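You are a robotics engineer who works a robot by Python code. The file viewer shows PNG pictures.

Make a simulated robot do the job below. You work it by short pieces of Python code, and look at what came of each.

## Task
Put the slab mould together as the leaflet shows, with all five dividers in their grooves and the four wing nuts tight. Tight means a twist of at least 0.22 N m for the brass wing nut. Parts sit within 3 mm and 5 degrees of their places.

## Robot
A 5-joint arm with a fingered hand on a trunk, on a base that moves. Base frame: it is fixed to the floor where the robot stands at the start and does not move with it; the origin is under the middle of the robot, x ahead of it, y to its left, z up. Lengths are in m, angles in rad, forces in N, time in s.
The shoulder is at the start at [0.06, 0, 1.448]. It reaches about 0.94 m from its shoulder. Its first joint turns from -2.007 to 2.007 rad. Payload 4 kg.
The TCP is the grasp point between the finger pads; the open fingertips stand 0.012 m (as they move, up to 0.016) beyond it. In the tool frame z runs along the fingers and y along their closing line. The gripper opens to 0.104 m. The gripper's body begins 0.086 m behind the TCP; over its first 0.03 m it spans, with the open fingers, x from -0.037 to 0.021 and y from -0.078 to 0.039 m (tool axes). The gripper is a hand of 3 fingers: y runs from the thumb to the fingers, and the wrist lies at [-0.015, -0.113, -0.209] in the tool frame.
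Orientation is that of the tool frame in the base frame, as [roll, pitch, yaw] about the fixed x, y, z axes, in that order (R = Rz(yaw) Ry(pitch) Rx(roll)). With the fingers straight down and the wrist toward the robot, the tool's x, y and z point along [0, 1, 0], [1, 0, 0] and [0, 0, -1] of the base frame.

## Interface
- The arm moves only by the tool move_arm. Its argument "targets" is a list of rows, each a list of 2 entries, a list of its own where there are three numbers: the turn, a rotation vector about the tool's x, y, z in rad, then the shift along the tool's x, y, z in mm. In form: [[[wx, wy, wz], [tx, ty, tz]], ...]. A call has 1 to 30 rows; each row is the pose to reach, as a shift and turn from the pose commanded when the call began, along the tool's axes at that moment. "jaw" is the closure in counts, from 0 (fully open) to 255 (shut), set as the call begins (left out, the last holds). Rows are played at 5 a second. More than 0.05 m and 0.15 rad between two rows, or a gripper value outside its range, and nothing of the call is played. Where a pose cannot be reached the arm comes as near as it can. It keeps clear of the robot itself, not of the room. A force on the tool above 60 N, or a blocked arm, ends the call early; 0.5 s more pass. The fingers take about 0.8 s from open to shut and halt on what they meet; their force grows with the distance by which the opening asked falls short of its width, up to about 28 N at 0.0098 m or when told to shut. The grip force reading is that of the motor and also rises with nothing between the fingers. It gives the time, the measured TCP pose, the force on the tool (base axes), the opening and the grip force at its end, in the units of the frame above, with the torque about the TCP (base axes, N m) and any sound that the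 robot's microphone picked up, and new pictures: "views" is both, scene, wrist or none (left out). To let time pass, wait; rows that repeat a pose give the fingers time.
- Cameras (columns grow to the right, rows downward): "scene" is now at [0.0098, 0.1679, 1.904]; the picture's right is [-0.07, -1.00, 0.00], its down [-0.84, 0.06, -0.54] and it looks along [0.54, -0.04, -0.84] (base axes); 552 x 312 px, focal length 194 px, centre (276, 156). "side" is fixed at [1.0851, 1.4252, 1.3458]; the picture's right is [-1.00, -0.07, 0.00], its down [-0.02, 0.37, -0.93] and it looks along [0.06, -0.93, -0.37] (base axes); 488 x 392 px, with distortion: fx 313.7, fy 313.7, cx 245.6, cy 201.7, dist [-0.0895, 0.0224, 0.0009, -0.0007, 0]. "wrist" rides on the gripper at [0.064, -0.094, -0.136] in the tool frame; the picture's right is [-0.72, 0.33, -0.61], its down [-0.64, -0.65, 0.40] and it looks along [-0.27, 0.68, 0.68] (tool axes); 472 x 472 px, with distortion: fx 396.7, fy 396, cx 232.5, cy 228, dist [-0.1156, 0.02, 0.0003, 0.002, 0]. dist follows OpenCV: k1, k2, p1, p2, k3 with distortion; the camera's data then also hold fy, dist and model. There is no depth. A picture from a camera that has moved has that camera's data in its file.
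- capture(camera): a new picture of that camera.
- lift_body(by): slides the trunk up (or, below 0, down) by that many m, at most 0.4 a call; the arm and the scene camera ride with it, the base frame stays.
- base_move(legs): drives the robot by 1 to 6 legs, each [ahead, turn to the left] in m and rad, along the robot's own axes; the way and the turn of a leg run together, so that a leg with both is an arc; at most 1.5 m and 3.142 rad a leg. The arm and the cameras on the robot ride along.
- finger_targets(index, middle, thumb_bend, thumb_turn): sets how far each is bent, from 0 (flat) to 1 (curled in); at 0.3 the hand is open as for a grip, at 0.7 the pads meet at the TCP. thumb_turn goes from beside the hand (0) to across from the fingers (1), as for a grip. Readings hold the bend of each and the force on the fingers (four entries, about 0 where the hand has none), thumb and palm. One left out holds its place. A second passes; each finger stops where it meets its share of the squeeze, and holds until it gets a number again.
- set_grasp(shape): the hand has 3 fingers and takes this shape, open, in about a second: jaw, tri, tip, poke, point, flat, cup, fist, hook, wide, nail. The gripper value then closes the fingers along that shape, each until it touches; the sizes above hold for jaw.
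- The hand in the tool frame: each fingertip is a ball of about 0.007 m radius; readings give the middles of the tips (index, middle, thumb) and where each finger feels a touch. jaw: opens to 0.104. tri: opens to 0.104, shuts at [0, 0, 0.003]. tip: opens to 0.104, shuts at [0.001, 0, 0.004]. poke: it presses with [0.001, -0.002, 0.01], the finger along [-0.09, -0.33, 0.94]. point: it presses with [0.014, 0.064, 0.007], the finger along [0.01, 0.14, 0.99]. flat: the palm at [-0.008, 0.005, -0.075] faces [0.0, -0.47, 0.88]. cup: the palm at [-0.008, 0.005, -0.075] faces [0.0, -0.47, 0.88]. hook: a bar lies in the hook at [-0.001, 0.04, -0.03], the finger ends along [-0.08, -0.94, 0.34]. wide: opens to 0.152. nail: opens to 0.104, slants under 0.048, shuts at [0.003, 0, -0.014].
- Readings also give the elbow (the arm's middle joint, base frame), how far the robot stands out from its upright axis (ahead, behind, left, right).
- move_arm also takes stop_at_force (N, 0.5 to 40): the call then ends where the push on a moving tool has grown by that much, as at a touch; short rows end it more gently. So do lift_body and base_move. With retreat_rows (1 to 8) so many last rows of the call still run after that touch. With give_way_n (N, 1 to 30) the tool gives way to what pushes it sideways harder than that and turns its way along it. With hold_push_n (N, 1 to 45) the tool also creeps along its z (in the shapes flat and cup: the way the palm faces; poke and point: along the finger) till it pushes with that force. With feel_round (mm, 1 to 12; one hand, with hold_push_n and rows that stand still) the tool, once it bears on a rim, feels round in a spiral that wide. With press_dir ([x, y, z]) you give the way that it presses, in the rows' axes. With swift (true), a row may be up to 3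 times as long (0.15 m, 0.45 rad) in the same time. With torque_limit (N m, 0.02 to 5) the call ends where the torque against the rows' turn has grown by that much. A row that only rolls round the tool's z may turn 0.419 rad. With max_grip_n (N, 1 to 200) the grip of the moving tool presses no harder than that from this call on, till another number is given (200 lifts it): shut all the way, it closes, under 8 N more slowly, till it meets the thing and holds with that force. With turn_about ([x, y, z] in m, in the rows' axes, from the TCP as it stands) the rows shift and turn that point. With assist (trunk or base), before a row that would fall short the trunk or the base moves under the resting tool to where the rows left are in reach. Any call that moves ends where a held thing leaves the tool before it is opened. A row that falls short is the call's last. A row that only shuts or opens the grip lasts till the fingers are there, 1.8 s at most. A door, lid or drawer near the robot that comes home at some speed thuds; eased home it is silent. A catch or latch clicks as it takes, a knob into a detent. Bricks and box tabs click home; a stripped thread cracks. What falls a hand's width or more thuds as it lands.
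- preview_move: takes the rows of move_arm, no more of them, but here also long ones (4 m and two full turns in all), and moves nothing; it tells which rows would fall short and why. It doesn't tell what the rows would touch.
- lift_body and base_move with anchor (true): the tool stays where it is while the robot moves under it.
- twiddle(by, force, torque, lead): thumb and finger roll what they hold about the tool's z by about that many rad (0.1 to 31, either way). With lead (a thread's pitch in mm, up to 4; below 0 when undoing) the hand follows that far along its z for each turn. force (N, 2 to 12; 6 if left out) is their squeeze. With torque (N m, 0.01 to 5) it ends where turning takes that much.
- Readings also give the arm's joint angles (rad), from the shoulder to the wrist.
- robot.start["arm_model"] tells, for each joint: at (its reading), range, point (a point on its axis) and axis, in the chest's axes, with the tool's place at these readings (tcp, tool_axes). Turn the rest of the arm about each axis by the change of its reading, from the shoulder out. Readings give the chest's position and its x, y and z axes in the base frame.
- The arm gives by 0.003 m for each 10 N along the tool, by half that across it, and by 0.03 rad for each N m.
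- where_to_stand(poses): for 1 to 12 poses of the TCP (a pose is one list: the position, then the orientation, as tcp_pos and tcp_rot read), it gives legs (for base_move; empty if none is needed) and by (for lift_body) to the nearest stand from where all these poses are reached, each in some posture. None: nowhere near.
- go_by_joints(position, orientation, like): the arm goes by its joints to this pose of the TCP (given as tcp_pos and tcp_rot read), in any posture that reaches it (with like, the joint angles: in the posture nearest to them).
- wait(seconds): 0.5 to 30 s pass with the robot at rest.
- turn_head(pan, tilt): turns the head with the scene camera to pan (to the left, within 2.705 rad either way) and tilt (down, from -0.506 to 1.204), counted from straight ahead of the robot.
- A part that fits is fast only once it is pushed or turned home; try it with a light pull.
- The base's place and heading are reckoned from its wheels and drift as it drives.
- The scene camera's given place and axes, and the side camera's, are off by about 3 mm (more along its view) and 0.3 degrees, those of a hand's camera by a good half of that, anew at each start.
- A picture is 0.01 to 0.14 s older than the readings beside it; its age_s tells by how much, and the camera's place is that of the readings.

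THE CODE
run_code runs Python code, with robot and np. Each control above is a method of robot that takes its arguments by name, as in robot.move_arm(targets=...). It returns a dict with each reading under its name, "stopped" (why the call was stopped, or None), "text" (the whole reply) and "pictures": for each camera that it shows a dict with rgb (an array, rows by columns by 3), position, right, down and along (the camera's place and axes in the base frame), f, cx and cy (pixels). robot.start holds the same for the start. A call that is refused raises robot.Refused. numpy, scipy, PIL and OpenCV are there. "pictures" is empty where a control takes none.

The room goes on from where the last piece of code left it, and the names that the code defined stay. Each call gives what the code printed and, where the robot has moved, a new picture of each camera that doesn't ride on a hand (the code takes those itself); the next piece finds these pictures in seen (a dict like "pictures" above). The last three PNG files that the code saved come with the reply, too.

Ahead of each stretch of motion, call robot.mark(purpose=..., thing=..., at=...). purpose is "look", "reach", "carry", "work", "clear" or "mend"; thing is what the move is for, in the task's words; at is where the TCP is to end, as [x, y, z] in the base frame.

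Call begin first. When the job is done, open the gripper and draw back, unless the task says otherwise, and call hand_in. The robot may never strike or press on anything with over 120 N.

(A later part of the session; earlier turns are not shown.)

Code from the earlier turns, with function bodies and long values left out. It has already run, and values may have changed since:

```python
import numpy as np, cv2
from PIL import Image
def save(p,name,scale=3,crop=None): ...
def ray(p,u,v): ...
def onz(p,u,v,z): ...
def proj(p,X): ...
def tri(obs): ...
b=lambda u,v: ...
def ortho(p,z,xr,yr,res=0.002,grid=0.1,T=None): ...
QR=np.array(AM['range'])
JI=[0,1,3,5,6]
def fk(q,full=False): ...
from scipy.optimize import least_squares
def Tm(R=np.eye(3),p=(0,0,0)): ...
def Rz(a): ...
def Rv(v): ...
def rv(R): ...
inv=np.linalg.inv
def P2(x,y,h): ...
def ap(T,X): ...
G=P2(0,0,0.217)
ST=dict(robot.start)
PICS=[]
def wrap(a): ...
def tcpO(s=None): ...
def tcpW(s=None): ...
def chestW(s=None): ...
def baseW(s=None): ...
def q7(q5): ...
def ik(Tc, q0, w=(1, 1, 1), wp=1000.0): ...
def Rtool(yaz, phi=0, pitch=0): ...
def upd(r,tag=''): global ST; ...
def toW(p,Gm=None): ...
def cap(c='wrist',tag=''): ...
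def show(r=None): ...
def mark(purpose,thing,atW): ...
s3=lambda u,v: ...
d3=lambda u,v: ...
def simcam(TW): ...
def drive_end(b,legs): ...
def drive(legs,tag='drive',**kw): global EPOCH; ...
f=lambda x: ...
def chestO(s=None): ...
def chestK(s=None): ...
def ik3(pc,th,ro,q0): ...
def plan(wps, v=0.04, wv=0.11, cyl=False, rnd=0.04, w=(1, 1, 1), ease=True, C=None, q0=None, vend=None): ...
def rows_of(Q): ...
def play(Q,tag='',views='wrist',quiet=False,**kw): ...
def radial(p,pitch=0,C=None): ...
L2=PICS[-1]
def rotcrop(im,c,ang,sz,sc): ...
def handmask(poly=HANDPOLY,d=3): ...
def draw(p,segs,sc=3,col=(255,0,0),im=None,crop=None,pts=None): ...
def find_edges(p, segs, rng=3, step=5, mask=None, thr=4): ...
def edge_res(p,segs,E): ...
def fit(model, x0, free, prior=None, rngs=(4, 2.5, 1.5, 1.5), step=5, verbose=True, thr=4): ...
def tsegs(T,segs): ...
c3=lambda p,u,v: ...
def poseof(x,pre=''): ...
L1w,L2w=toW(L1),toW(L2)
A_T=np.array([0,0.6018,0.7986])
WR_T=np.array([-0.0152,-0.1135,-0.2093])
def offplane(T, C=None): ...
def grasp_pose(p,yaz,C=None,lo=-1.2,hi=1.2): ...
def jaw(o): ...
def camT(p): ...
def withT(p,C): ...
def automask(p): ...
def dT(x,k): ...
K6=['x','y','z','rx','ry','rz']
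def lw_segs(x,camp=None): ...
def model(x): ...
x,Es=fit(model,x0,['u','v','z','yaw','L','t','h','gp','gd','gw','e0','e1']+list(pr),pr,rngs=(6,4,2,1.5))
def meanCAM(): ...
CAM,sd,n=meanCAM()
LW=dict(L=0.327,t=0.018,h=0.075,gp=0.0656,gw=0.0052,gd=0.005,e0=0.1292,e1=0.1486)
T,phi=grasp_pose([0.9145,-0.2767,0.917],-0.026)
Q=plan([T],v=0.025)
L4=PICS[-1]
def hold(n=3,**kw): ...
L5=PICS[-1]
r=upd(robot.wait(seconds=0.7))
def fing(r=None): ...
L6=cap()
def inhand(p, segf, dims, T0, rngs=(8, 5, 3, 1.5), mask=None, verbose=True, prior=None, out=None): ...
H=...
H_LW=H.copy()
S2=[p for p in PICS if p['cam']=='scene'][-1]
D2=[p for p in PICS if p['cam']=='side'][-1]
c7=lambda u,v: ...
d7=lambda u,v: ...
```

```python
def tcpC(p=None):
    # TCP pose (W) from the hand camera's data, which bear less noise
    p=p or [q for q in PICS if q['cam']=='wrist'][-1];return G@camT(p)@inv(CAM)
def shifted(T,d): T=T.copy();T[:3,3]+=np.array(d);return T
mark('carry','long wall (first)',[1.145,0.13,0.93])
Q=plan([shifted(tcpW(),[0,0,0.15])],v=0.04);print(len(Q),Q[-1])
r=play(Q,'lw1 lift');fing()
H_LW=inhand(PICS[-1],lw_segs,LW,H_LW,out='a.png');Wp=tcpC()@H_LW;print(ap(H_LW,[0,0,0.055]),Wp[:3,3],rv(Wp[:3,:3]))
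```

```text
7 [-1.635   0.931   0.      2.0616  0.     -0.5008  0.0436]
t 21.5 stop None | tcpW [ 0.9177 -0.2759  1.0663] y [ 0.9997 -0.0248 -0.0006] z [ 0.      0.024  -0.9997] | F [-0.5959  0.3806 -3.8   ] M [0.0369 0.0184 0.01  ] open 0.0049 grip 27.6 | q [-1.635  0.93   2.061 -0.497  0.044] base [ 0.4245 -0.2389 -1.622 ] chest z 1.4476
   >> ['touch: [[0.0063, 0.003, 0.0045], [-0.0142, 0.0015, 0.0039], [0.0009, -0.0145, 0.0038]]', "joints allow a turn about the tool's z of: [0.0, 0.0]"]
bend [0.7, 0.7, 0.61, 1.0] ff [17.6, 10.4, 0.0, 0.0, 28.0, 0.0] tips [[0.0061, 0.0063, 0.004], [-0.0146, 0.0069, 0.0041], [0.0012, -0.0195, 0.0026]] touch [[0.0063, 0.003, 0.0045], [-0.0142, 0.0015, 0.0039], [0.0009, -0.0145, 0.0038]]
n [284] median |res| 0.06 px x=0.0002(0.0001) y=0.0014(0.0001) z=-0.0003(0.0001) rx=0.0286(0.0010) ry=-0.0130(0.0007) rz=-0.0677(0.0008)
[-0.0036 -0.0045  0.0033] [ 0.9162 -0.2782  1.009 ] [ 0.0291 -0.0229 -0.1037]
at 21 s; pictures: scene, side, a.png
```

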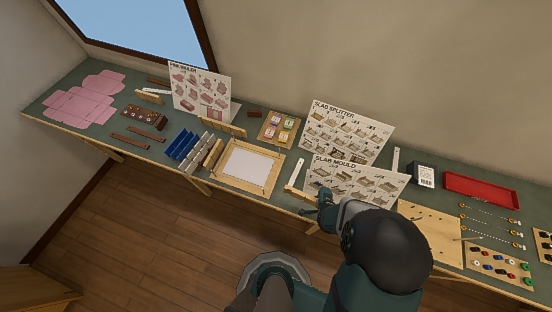

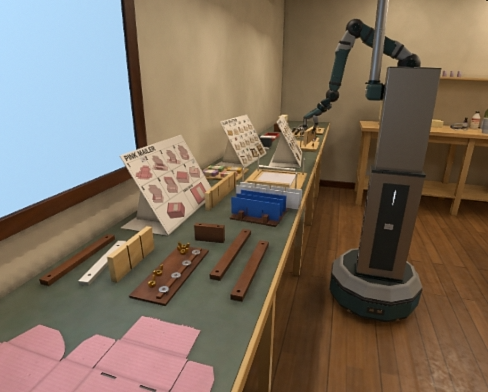

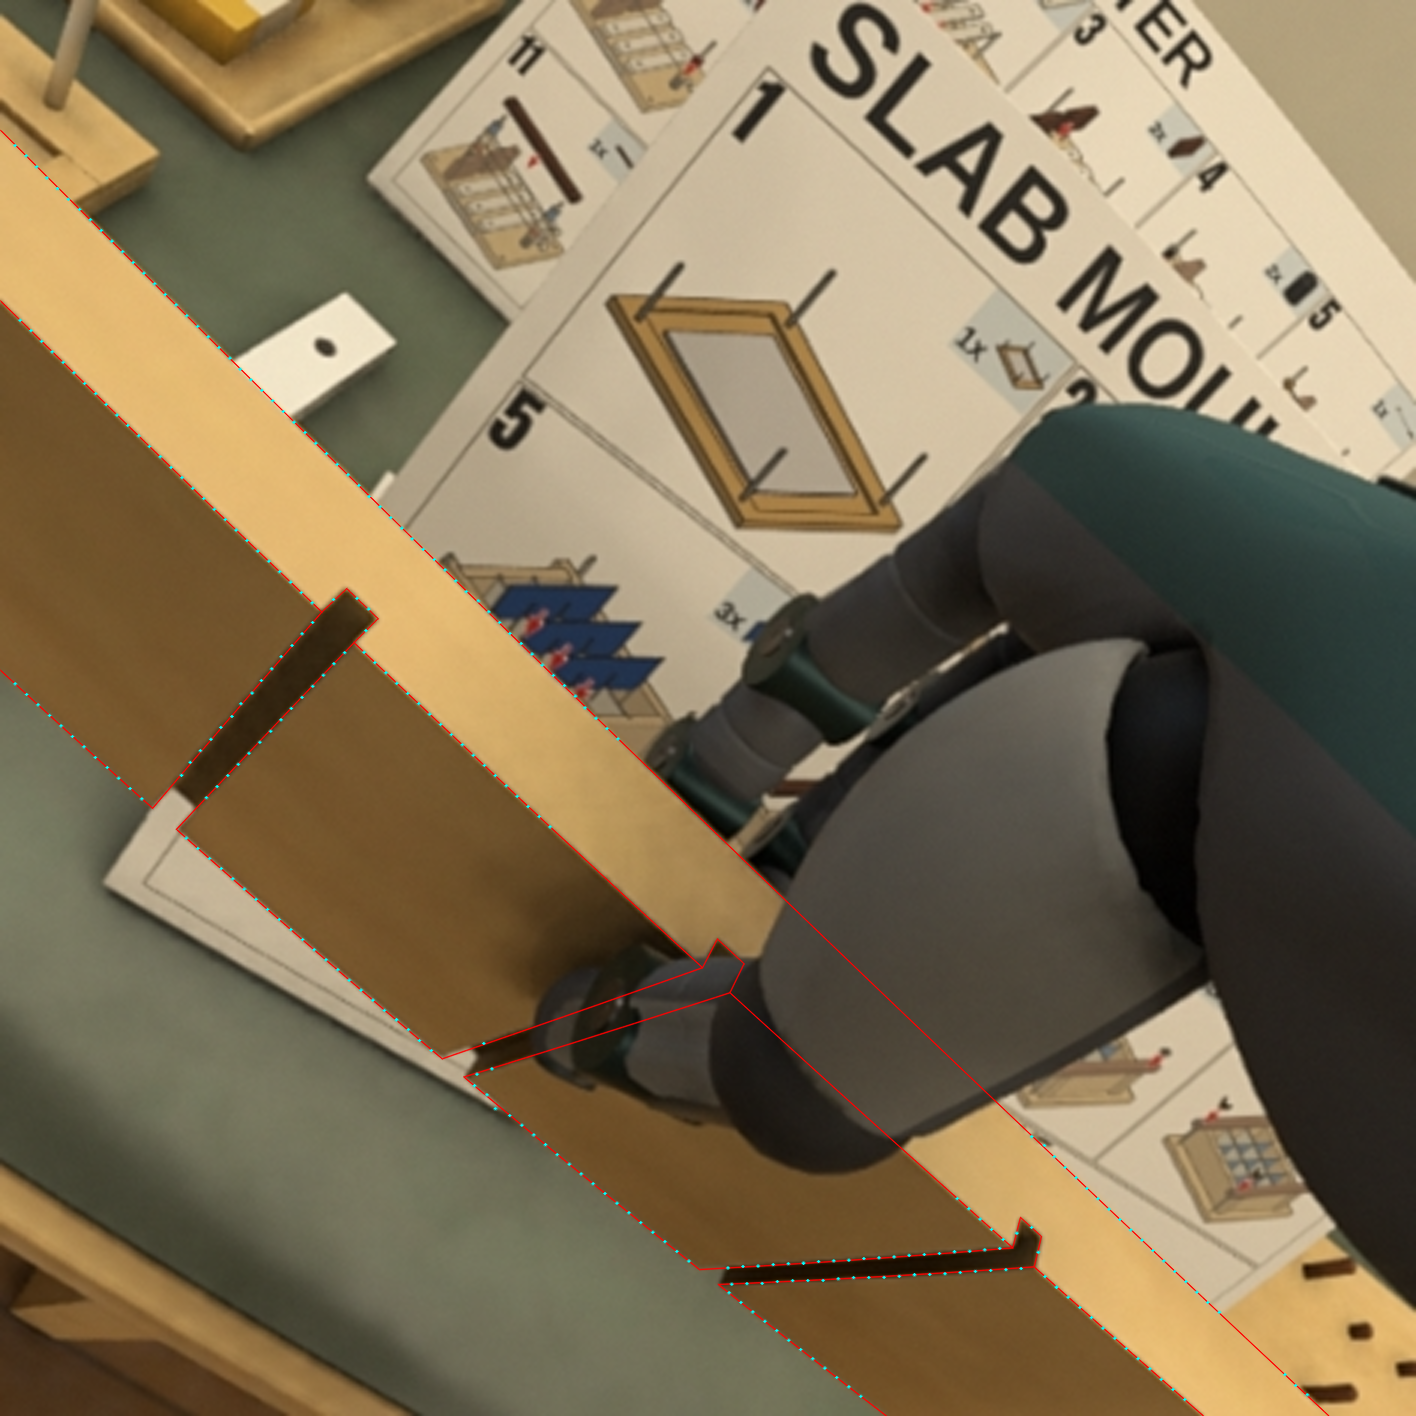

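```python
p=cap();fing();H2=inhand(p,lw_segs,LW,H_LW);print(rv(H_LW[:3,:3].T@H2[:3,:3]));H_LW=H2
MO=Tm(Rz(-0.033),[1.046,0.131,0.859])
def stand_line(T):
    w=ap(T,WR_T);a=T[:3,:3]@A_T;d=a[:2]/np.linalg.norm(a[:2]);return w,d
def base_for(T,h,u=None,dist=None,flip=False):
    w,d=stand_line(T)
    if flip: d=-d
    if dist is None: dist=(w[0]-(u+0.06*np.cos(h)))/d[0]
    s=w[:2]-dist*d;return np.array([s[0]-0.06*np.cos(h),s[1]-0.06*np.sin(h),h]),dist,np.arctan2(d[1],d[0])
Tp=MO@Tm(p=[0.095,0,0.014])@inv(H_LW);print(Tp)
tgt,dist,al=base_for(Tp,-1.56,u=0.52);print(tgt,dist,al,'J1',tgt[2]-al)
def scurve(b0,tgt,sign=-1):
    def legs(x): return [[x[0],x[1]],[x[0],wrap(tgt[2]-b0[2])-x[1]]]
    L=np.linalg.norm(tgt[:2]-b0[:2]);r=least_squares(lambda x:drive_end(b0,legs(x))[:2]-tgt[:2],[sign*L/2,0.]);return legs(r.x)
def baseK():
    C=chestK();return np.array([C[0,3],C[1,3],np.arctan2(C[1,0],C[0,0])])
print(baseK(),scurve(baseK(),tgt))
```

```text
bend [0.7, 0.7, 0.61, 1.0] ff [17.6, 10.4, 0.0, 0.0, 28.0, 0.0] tips [[0.0061, 0.0063, 0.004], [-0.0146, 0.0069, 0.0041], [0.0012, -0.0195, 0.0026]] touch [[0.0063, 0.003, 0.0045], [-0.0142, 0.0015, 0.0039], [0.0009, -0.0145, 0.0038]]
n [283] median |res| 0.07 px x=-0.0000(0.0001) y=0.0000(0.0001) z=-0.0000(0.0001) rx=0.0001(0.0010) ry=0.0000(0.0007) rz=0.0000(0.0008)
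[0.0001 0.     0.    ]
[[-0.0448  0.9988 -0.0215  1.1453]
 [ 0.999   0.0447 -0.0039  0.1316]
 [-0.0029 -0.0217 -0.9998  0.9312]
 [ 0.      0.      0.      1.    ]]
[ 0.52    0.1511 -1.56  ] 0.516926708669558 0.04071762842544028 J1 -1.6007176284254403
[ 0.4222 -0.2378 -1.6245] [[np.float64(-0.20224857482910505), np.float64(-0.41738291770409874)], [np.float64(-0.20224857482910505), np.float64(0.48192487496500014)]]
at 21 s; pictures: none, as the robot has not moved
```

```python
legs=scurve(baseK(),tgt);b0=baseK();Wp=tcpC()@H_LW;ends=ap(inv(P2(*b0))@Wp,[[0,.165,0],[0,-.165,0]])
for f in np.linspace(0,2,9):
    lg=[[legs[0][0]*min(f,1),legs[0][1]*min(f,1)]]+([[legs[1][0]*(f-1),legs[1][1]*(f-1)]] if f>1 else [])
    b=drive_end(b0,lg);print(b,ap(P2(*b),ends)[:,:2].ravel())
r=drive(legs,'to mould');print(r['text'].split('\n')[-1]);print(baseK(),tgt)
p=cap();fing();H2=inhand(p,lw_segs,LW,H_LW);print(rv(H_LW[:3,:3].T@H2[:3,:3]));H_LW=H2
save(p,'a.png',3);save(r['pictures']['scene'],'b.png',3)
```

```text
[ 0.4222 -0.2378 -1.6245] [ 0.9332 -0.1142  0.8991 -0.4422]
[ 0.4276 -0.1875 -1.7289] [ 0.9486 -0.1178  0.8806 -0.4406]
[ 0.4381 -0.1381 -1.8332] [ 0.9636 -0.123   0.8623 -0.4369]
[ 0.4537 -0.09   -1.9376] [ 0.978  -0.1298  0.8445 -0.4314]
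[ 0.4743 -0.0439 -2.0419] [ 0.9915 -0.138   0.8274 -0.4241]
[ 0.4945  0.0025 -1.9214] [ 1.0193 -0.0288  0.8907 -0.3326]
[ 0.509   0.0509 -1.801 ] [ 1.0337  0.0829  0.9426 -0.2341]
[ 0.5175  0.1007 -1.6805] [ 1.0346  0.1955  0.9823 -0.1301]
[ 0.52    0.1511 -1.56  ] [ 1.0219  0.3075  1.0091 -0.0221]
t 24.8 stop None | tcpW [1.0182 0.1467 1.0657] y [0.9989 0.0461 0.0016] z [ 0.0005  0.024  -0.9997] | F [ 0.4567  0.7151 -3.    ] M [-0.0369 -0.0184  0.01  ] open 0.0059 grip 28.0 | q [-1.634  0.93   2.061 -0.497  0.042] base [ 0.5174  0.1465 -1.556 ] chest z 1.4469
head pan, tilt: [1.948, 1.1]
[ 0.5212  0.1504 -1.5542] [ 0.52    0.1511 -1.56  ]
bend [0.7, 0.7, 0.61, 1.0] ff [15.9, 12.0, 0.0, 0.0, 28.0, 0.0] tips [[0.007, 0.0068, 0.0035], [-0.0097, 0.0059, 0.0044], [0.0012, -0.0195, 0.0026]] touch [[0.0075, 0.0033, 0.0039], [-0.0106, 0.002, 0.004], [0.0009, -0.0149, 0.0032]]
n [290] median |res| 0.06 px x=-0.0001(0.0001) y=0.0022(0.0001) z=0.0000(0.0001) rx=0.0311(0.0010) ry=0.0051(0.0007) rz=0.0476(0.0007)
[0.0311 0.0051 0.0476]
at 25 s; pictures: scene, side, a.png, b.png
```

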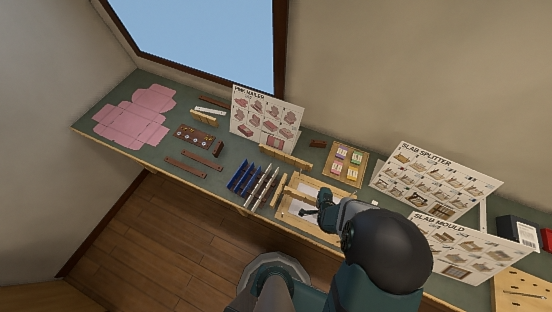

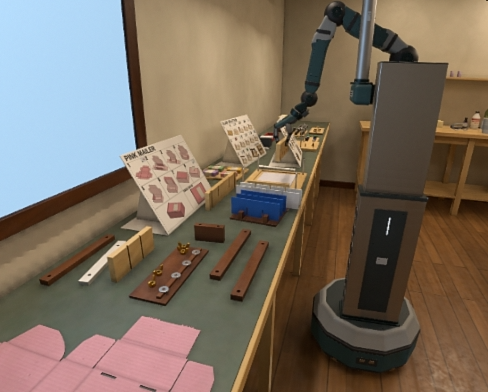

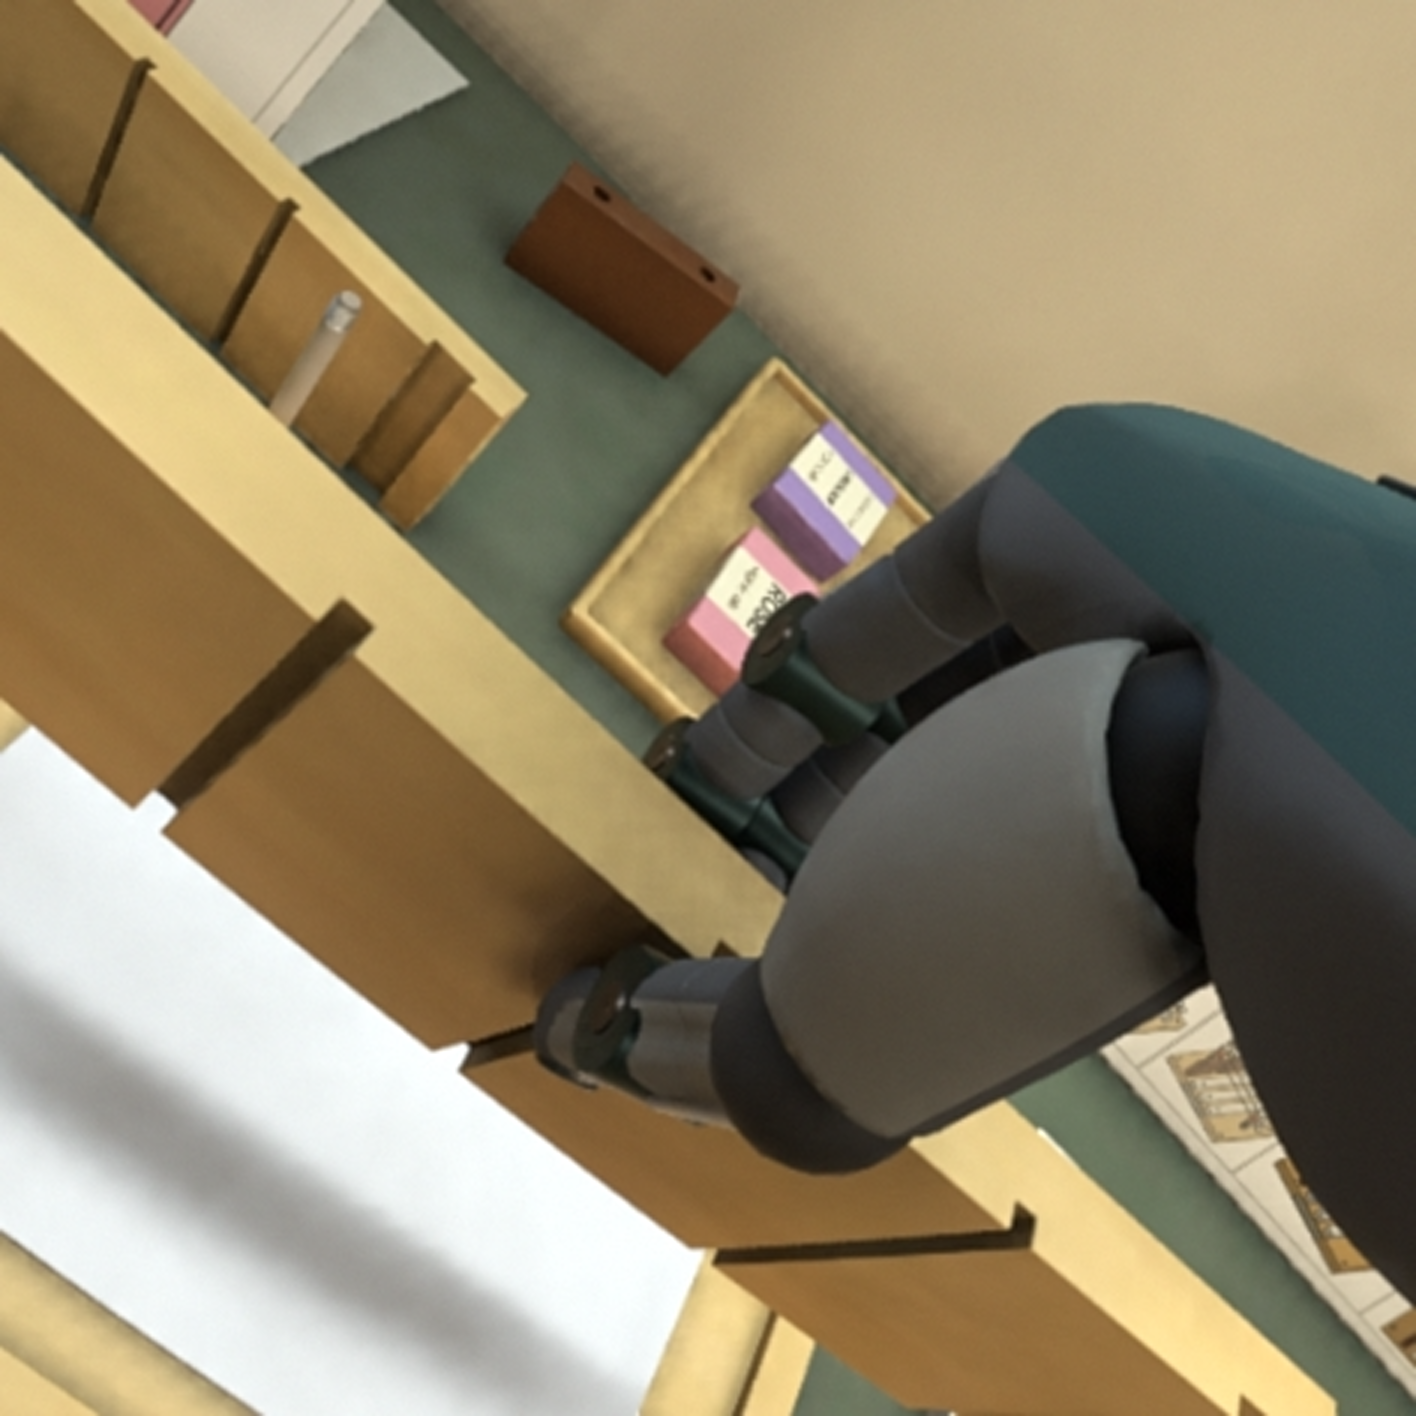

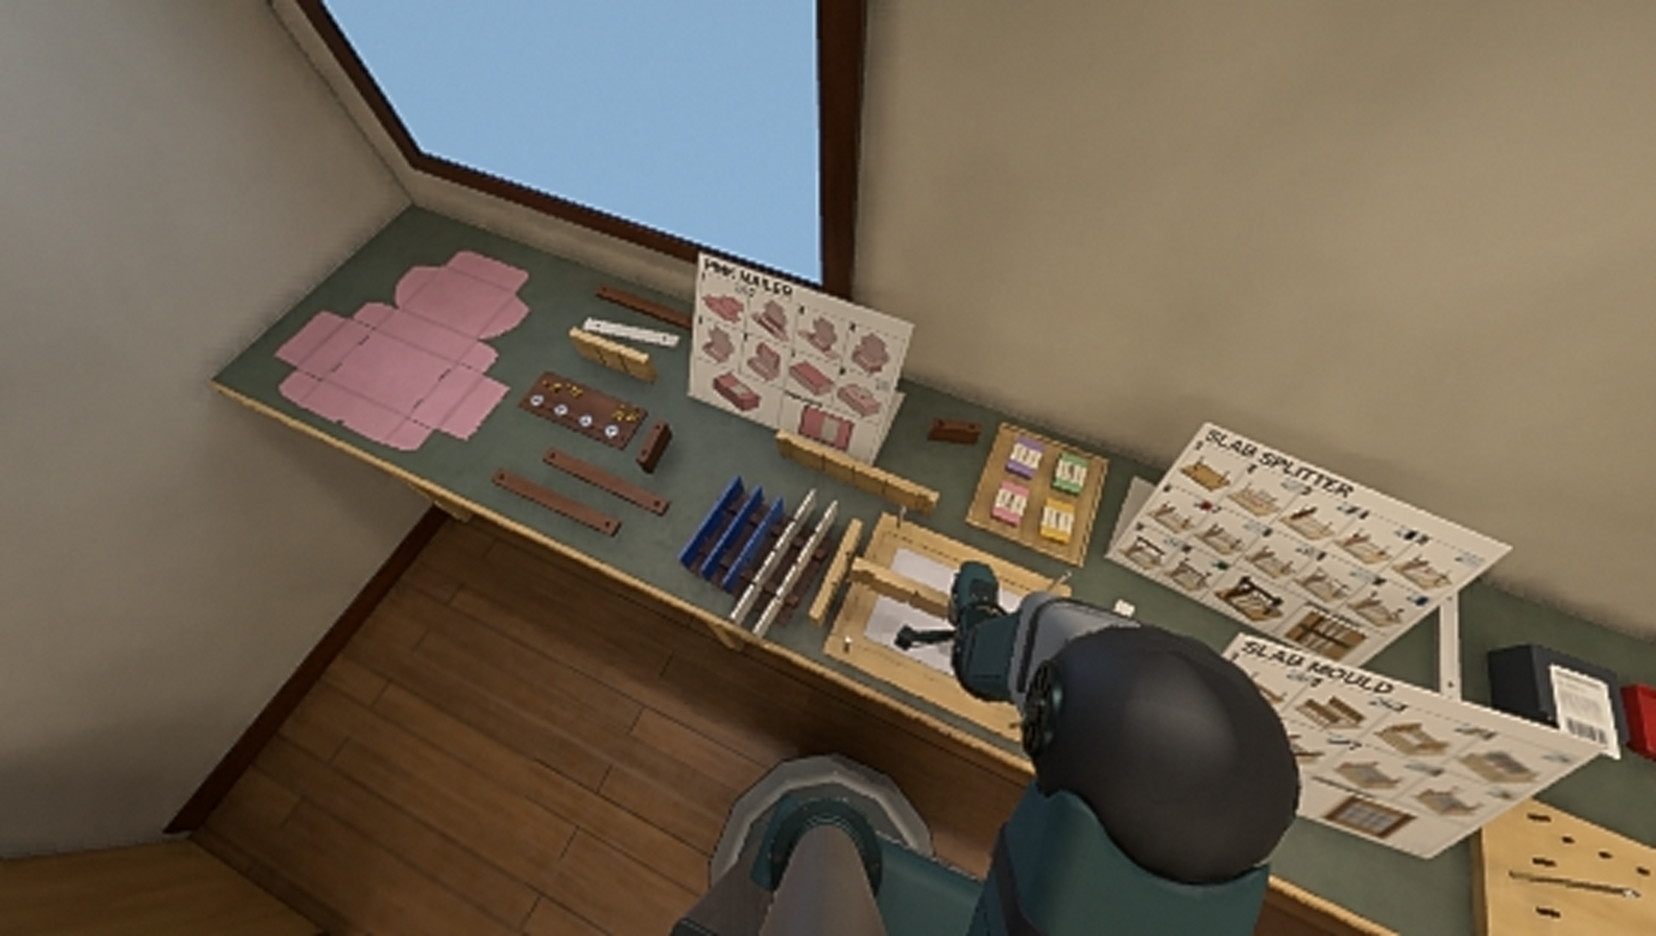

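```python
def hits(o,X,boxes):
    X=np.atleast_2d(X);hid=np.zeros(len(X),bool)
    for T,lo,hi in boxes:
        Ti=inv(T);oo=ap(Ti,o);d=ap(Ti,X)-oo;d[np.abs(d)<1e-12]=1e-12
        t0=(np.array(lo)-oo)/d;t1=(np.array(hi)-oo)/d;tn=np.minimum(t0,t1).max(1);tf=np.maximum(t0,t1).min(1)
        hid|=(tn<tf)&(tn<1)&(tf>0)
    return hid
_fe=find_edges
def find_edges(p,segs,rng=3,step=5,mask=None,thr=4):
    boxes=None
    if isinstance(mask,tuple): mask,boxes=mask
    E=_fe(p,segs,rng,step,mask,thr)
    if boxes and len(E):
        A=np.array([s[0] for s in segs],float)[E[:,0].astype(int)];B=np.array([s[1] for s in segs],float)[E[:,0].astype(int)]
        E=E[~hits(np.array(p['position']),A+E[:,1:2]*(B-A),boxes)]
    return E
def box(T,hx,hy,z0,z1,m=0): return (T,[-hx-m,-hy-m,z0-m],[hx+m,hy+m,z1+m])
def rect(hx,hy,z,*k): 
    c=[[-hx,-hy,z],[hx,-hy,z],[hx,hy,z],[-hx,hy,z]];return [(c[i],c[(i+1)%4])+k for i in range(4)]
def cyl_segs(c,r,z0,z1,cp):
    d=np.array(c)-cp[:2];n=np.array([-d[1],d[0]])/np.linalg.norm(d)
    return [(np.r_[np.array(c)+s*r*n,z0],np.r_[np.array(c)+s*r*n,z1]) for s in(-1,1)]
def circ(c,r,z,n=8):
    a=np.arange(n+1)*2*np.pi/n;r2=r*2/(1+np.cos(np.pi/n));P=np.stack([c[0]+r2*np.cos(a),c[1]+r2*np.sin(a),np.full(n+1,z)],1);return [(P[i],P[i+1]) for i in range(n)]
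MB=dict(bx=0.137,by=0.180,hb=0.018,rx_=0.1045,ry_=0.1645,hf=0.014,wx=0.0852,wy=0.129,hw=0.018,sx=0.124,sy=0.142,hs=0.125,sr=0.004)
def mb_segs(x,cp):
    # cp: camera position in the mould's frame
    S=rect(x['bx'],x['by'],x['hb'])+rect(x['wx'],x['wy'],x['hw'])
    top=rect(x['rx_'],x['ry_'],x['hb']);bot=rect(x['rx_'],x['ry_'],x['hf']);wb=rect(x['wx'],x['wy'],x['hf']);ob=rect(x['bx'],x['by'],0)
    far=lambda k:[(np.array(s[0])+[0,0,50],np.array(s[1])+[0,0,50]) for s in k]
    for i,(ax,sg) in enumerate([(1,-1),(0,1),(1,1),(0,-1)]):
        e=[x['rx_'],x['ry_']][ax];we=[x['wx'],x['wy']][ax];oe=[x['bx'],x['by']][ax]
        S.append(top[i])
        S+=[bot[i]] if (MB[['rx_','ry_'][ax]]-sg*cp[ax])>0.6*cp[2] else far([bot[i]])
        S+=[wb[i]] if (sg*cp[ax]-MB[['wx','wy'][ax]])>0.6*cp[2] else far([wb[i]])
        S+=[ob[i]] if (sg*cp[ax]-MB[['bx','by'][ax]])>0.15*cp[2] else far([ob[i]])
    for a in(-1,1):
        for b in(-1,1): S+=cyl_segs([a*x['sx'],b*x['sy']],x['sr'],x['hb']+.003,x['hs']-0.012,cp)
    return S
P_m1=p;pw=toW(p);Sx=toW([q for q in PICS if q['cam']=='scene'][-1])
x=dict(MB,u=1.046,v=0.131,z=0.859,yaw=-0.033)
sg=lambda p,x:tsegs(poseof(x),mb_segs(x,ap(inv(poseof(x)),p['position'])))
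Lw=toW([q for q in PICS if q['tag']=='lw1 lift'][-1])
Image.fromarray(np.hstack([draw(pw,sg(pw,x),2),draw(L2w,sg(L2w,x),7,crop=(0,0,135,135))[:944]])).save('a.png')
Image.fromarray(np.hstack([draw(Sx,sg(Sx,x),8,crop=(260,150,380,270)),draw(toW(S2),sg(toW(S2),x),8,crop=(190,110,310,230))])).save('b.png')
```

```text
at 25 s; pictures: a.png, b.png
```

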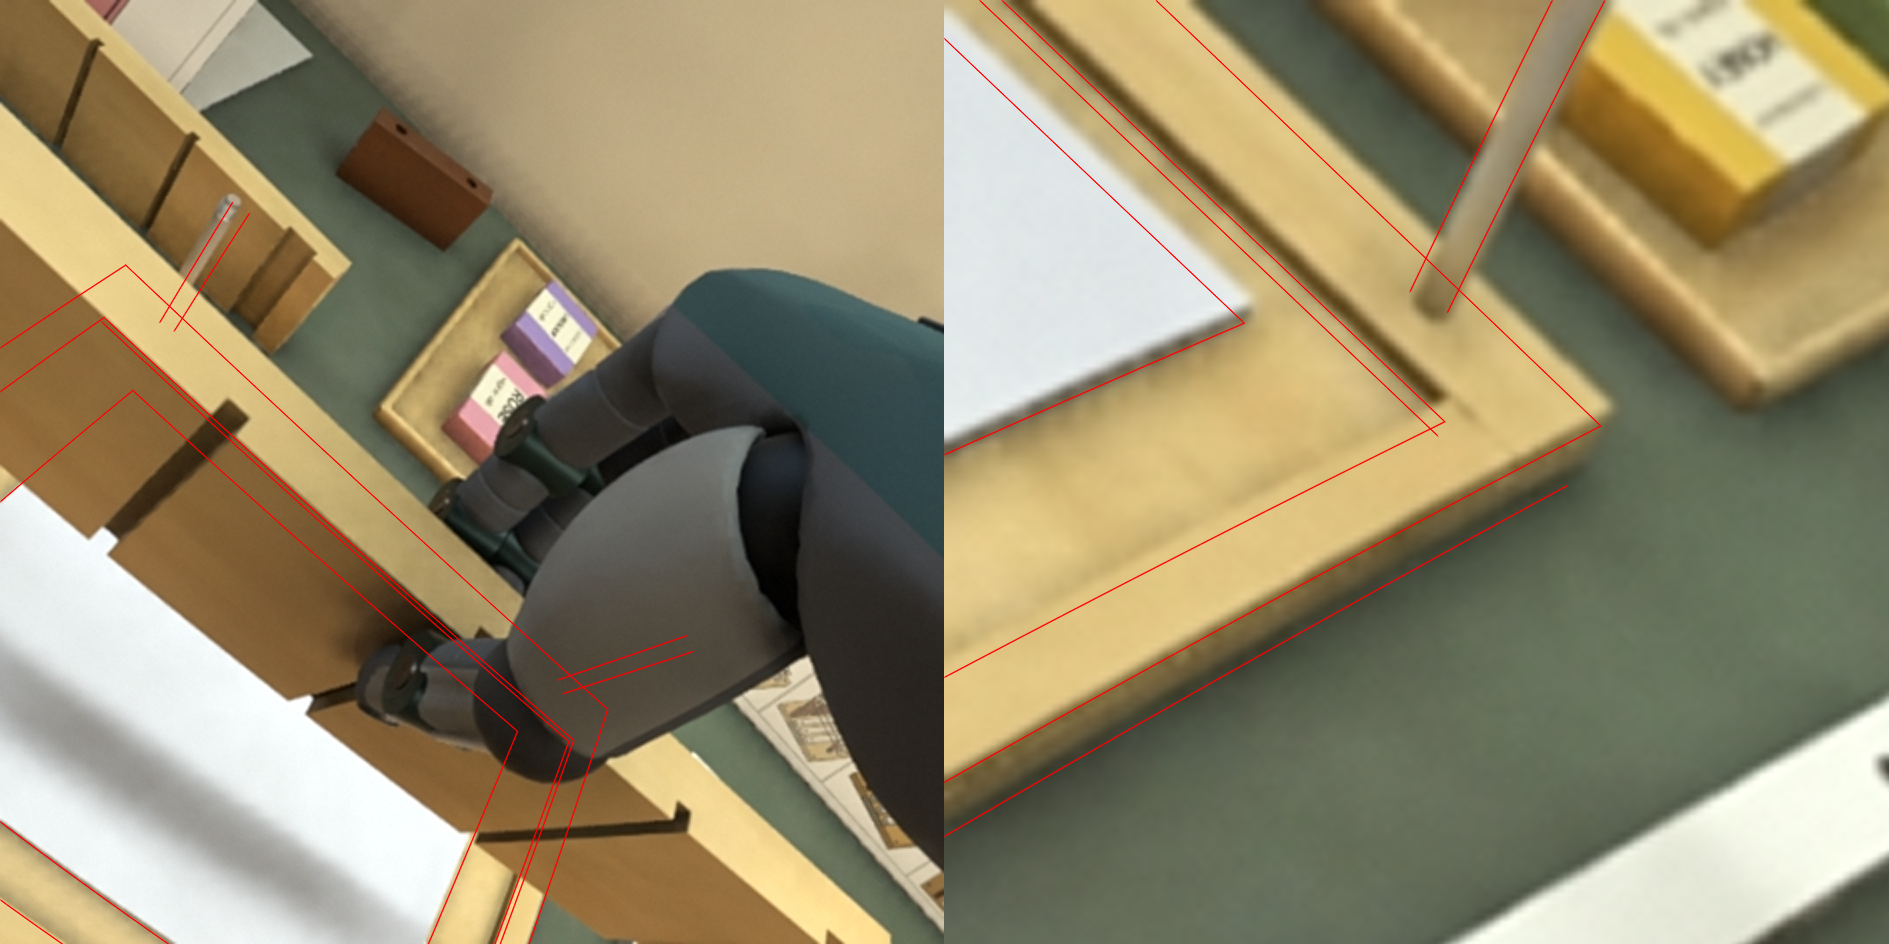

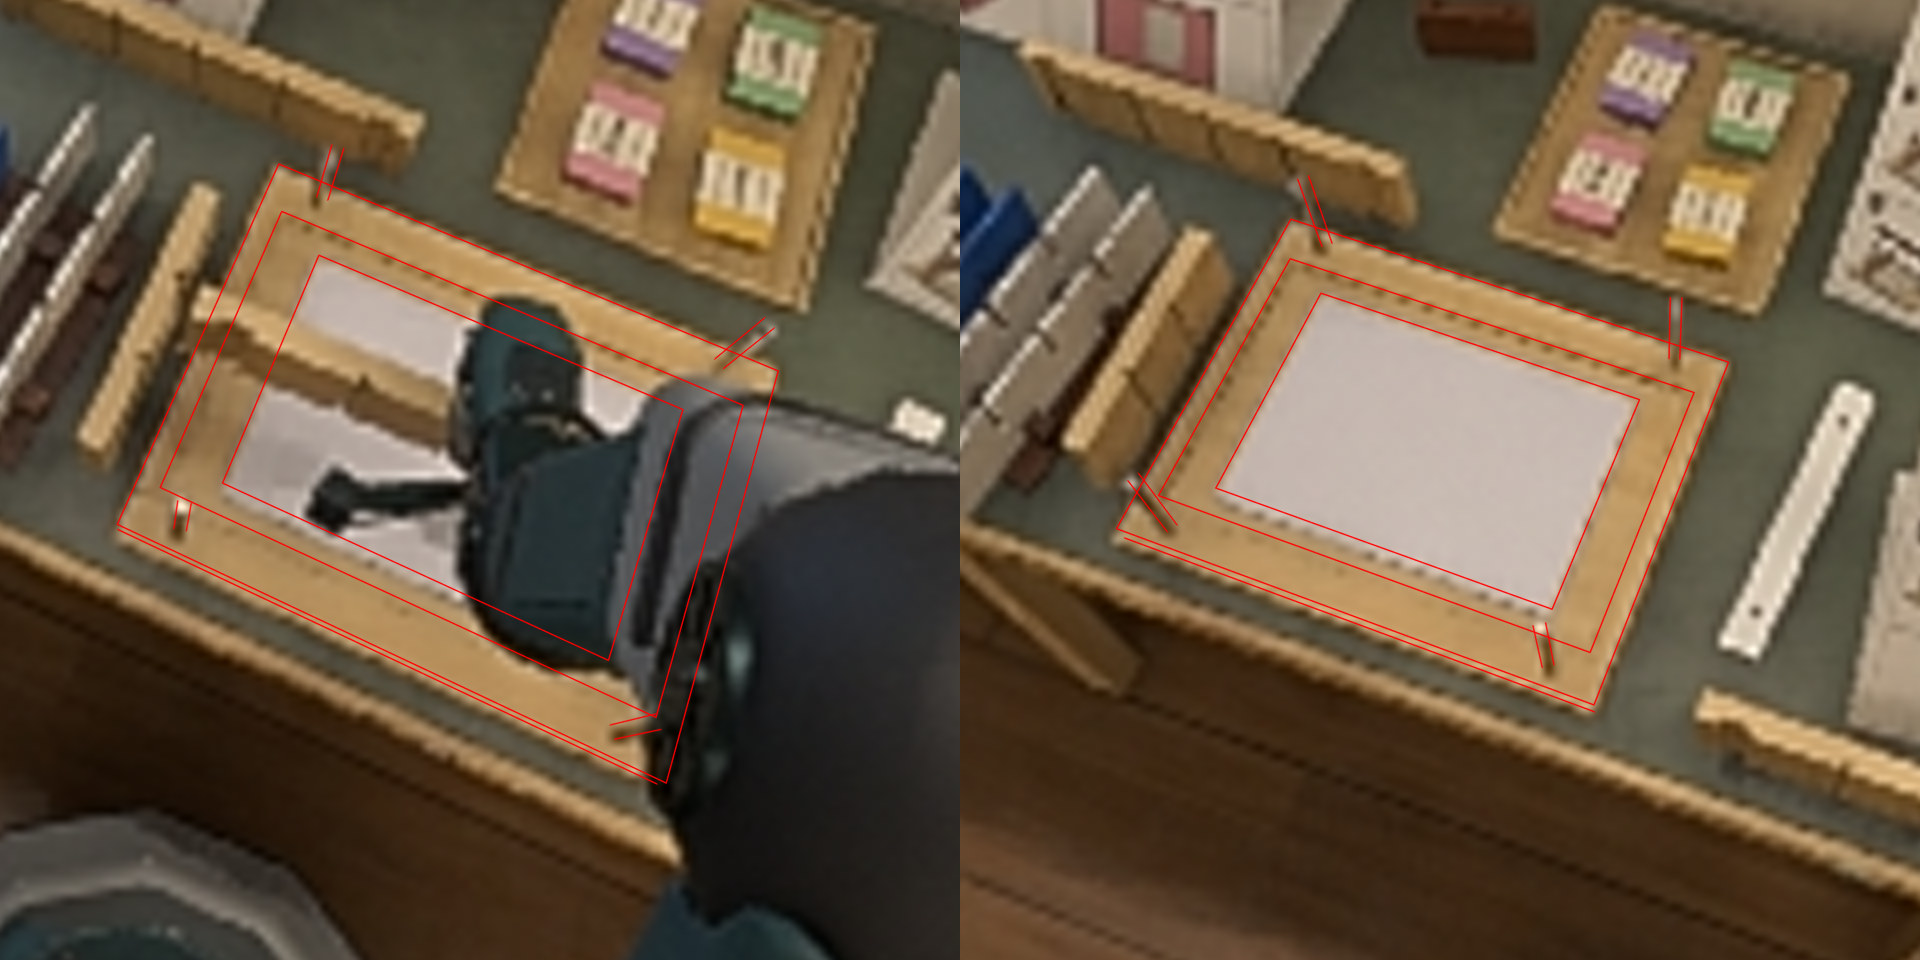

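```python
def part_ik(Tp,H,w=(1,1,1),ref=(0,0,0),q0=None,C=None):
    # joints that put the held part (pose H in the tool) at Tp; w weighs the errors about the part's axes
    C=chestK() if C is None else C;q0=np.array(ST['joint angles']) if q0 is None else q0
    def f(z):
        T=C@fk(q7(z))@H;return np.r_[(ap(T,ref)-ap(Tp,ref))*300,rv(Tp[:3,:3].T@T[:3,:3])*np.array(w)]
    lo,hi=QR[JI,0],QR[JI,1];r=least_squares(f,np.clip(q0[JI],lo+1e-4,hi-1e-4),bounds=(lo,hi),xtol=1e-12,ftol=1e-12)
    return q7(r.x),r.fun[:3]/300,r.fun[3:]/np.array(w)
MO=Tm(Rz(-0.035),[1.047,0.134,0.859])
Tp=MO@Tm(p=[0.092,0,0.06])
for w_ in[(1,1,1),(1,1,3)]: print(part_ik(Tp,H_LW,w_))
print(base_for(Tp@inv(H_LW),baseK()[2],u=baseK()[0]),baseK())
q,e,er=part_ik(Tp,H_LW,(1,1,2))
Tq=chestK()@fk(q);Q=plan([shifted(Tq,[-0.015,0,0.05]),q],v=0.03);print(len(Q))
r=play(Q,'lw1 over');p=PICS[-1];fing();H2=inhand(p,lw_segs,LW,H_LW);print(rv(H_LW[:3,:3].T@H2[:3,:3]));H_LW=H2
P_m2=p;pw=toW(p);x=dict(MB,u=1.047,v=0.134,z=0.859,yaw=-0.035)
Image.fromarray(draw(pw,sg(pw,x),3)).save('a.png')
```

```text
(array([-1.5948,  1.3067,  0.    ,  1.4258,  0.    , -0.2172,  0.0201]), array([ 0., -0., -0.]), array([0.046 , 0.0035, 0.0291]))
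(array([-1.5917,  1.307 ,  0.    ,  1.4254,  0.    , -0.2154,  0.0467]), array([ 0., -0.,  0.]), array([0.0615, 0.0055, 0.0043]))
(array([ 0.5212,  0.2132, -1.5542]), np.float64(0.5120271536370815), np.float64(-0.052050078243788246)) [ 0.5212  0.1504 -1.5542]
9
t 27.0 stop None | tcpW [1.1438 0.1299 0.9783] y [ 0.9998  0.0077 -0.0196] z [-0.0198  0.0239 -0.9995] | F [ 0.1192 -0.0761 -2.8   ] M [-0.0152 -0.0238 -0.02  ] open 0.0044 grip 27.6 | q [-1.593  1.307  1.428 -0.22   0.04 ] base [ 0.5173  0.1464 -1.556 ] chest z 1.448
   >> ['touch: [[0.0053, 0.0043, 0.003], [-0.0126, 0.0008, 0.0045], [0.0001, -0.0147, 0.0032]]', "joints allow a turn about the tool's z of: [0.0, 0.0]"]
bend [0.69, 0.7, 0.61, 1.0] ff [16.5, 11.6, 0.0, 0.0, 28.1, 0.1] tips [[0.0041, 0.0074, 0.004], [-0.013, 0.0047, 0.0036], [0.0012, -0.0187, 0.0027]] touch [[0.0053, 0.0043, 0.003], [-0.0126, 0.0008, 0.0045], [0.0001, -0.0147, 0.0032]]
n [94] median |res| 0.27 px x=-0.0013(0.0001) y=-0.0030(0.0001) z=0.0021(0.0003) rx=-0.0428(0.0018) ry=0.0315(0.0020) rz=-0.0818(0.0020)
[-0.0428  0.0315 -0.0818]
at 27 s; pictures: scene, side, a.png
```

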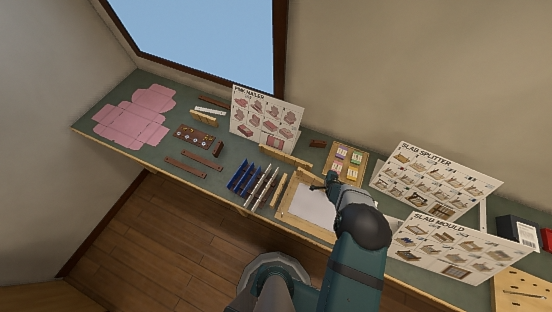

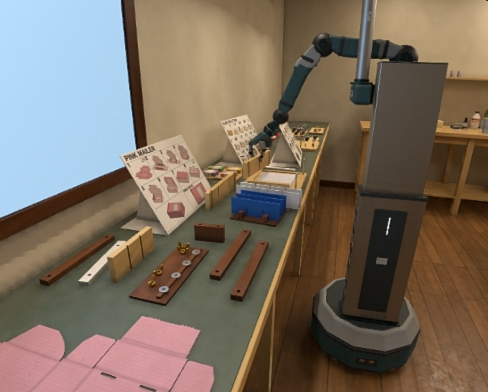

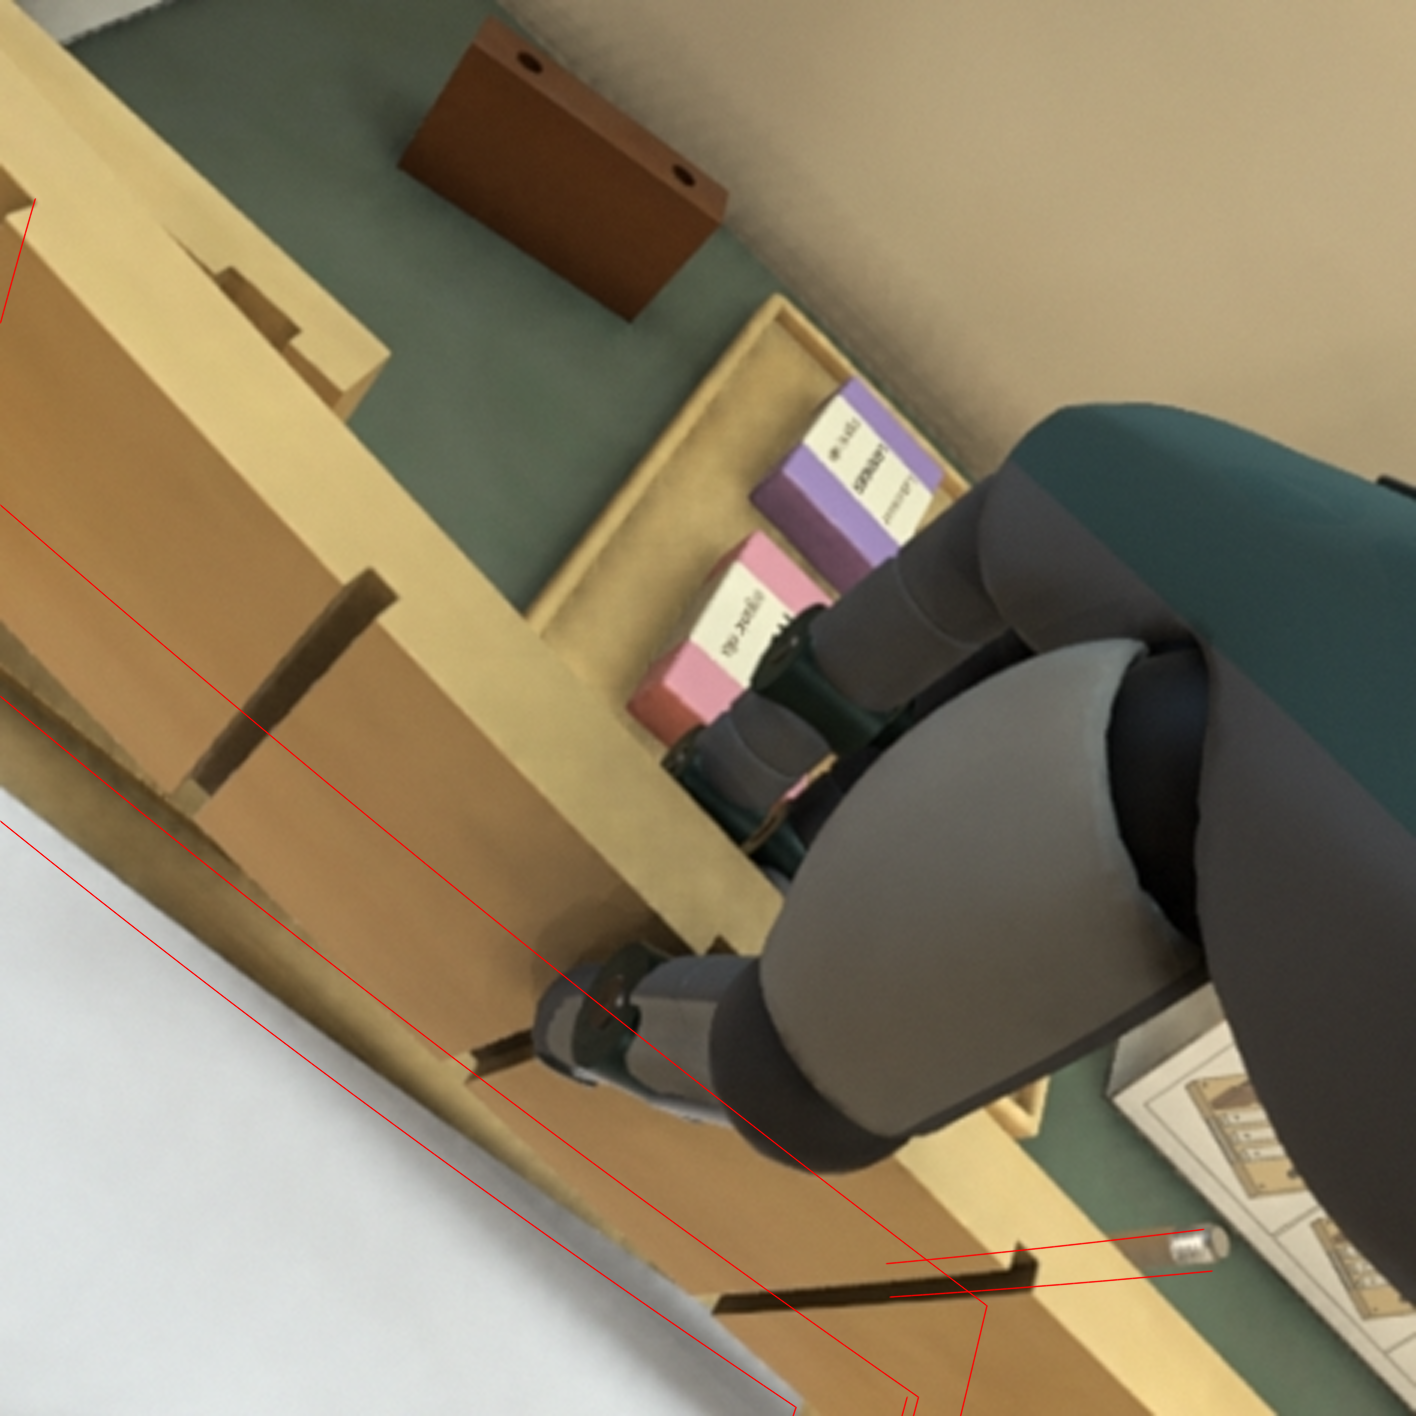

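```python
def relH(H):
    # rotation of the part about its own axes, against the square grip
    R0=np.array([[0,1,0],[1,0,0],[0,0,-1.]]);return rv(R0.T@H[:3,:3])
def inhand_ms(p,segf,dims,T0,yaws=(-0.1,-0.05,0,0.05,0.1),piv=(0,0,0.055),mask=None,out=None):
    c=withT(p,CAM);mk=automask(p) if mask is None else mask;S=segf(dims);best=None
    for y in yaws:
        Tp=Tm(p=piv);T=inhand(p,segf,dims,T0@Tp@Tm(Rz(y))@inv(Tp),rngs=(10,6,3,1.5),mask=mk,verbose=False)
        E=find_edges(c,tsegs(T,S),1.5,5,mk);sc=(np.abs(edge_res(c,tsegs(T,S),E))<0.3).sum()
        if best is None or sc>best[0]: best=(sc,T,E)
    if out: Image.fromarray(draw(c,tsegs(best[1],S),3,pts=best[2][:,2:4])).save(out)
    return best[1],best[0]
H,sc=inhand_ms(P_m2,lw_segs,LW,H_LW);print(sc,relH(H),ap(H,[0,0,.055]))
for i in range(3):
    r=upd(robot.wait(seconds=0.6));p=cap();fing(r);H,sc=inhand_ms(p,lw_segs,LW,H,out='a.png');print(r['time_s'],p['st']['time_s'],sc,relH(H),ap(H,[0,0,.055]),r['wrist_force'],r['wrist_torque'])
H_LW=H
```

```text
246 [-0.0073 -0.0003 -0.1518] [-0.0039 -0.0045  0.0032]
bend [0.7, 0.71, 0.61, 1.0] ff [16.1, 11.9, 0.0, 0.0, 28.5, 0.0] tips [[0.0037, 0.0058, 0.0043], [-0.0134, 0.0039, 0.0028], [0.0013, -0.0181, 0.0028]] touch [[0.0052, 0.0031, 0.0042], [-0.0126, -0.0005, 0.0025], [-0.0004, -0.0165, 0.003]]
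27.6 27.6 244 [-0.0302 -0.0126 -0.1435] [-0.004  -0.0056  0.003 ] [-0.5, 0.3, -2.8] [0.02, 0.02, 0.02]
bend [0.71, 0.71, 0.62, 1.0] ff [14.3, 11.8, 0.1, 0.0, 90.9, 0.0] tips [[0.0031, 0.0047, 0.0023], [-0.0118, 0.0035, 0.003], [-0.0033, -0.0167, 0.0015]] touch [[0.0048, 0.001, 0.0036], [-0.0123, 0.0, 0.0022], [-0.0046, -0.0169, 0.001]]
28.2 28.2 273 [-0.015   0.0089 -0.0472] [-0.0044 -0.0065  0.0029] [0.3, -0.4, -3.4] [0.0, -0.03, -0.02]
bend [0.71, 0.71, 0.62, 1.0] ff [14.3, 11.8, 0.0, 0.0, 91.1, 0.0] tips [[0.0031, 0.0047, 0.0023], [-0.0118, 0.0035, 0.003], [-0.0033, -0.0167, 0.0015]] touch [[0.0044, 0.0013, 0.0029], [-0.0119, 0.0002, 0.003], [-0.0038, -0.0166, 0.0001]]
28.8 28.8 271 [-0.0224  0.01   -0.0538] [-0.0048 -0.0065  0.003 ] [0.4, 1.1, -2.4] [0.02, 0.0, -0.02]
at 29 s; pictures: scene, side, a.png
```

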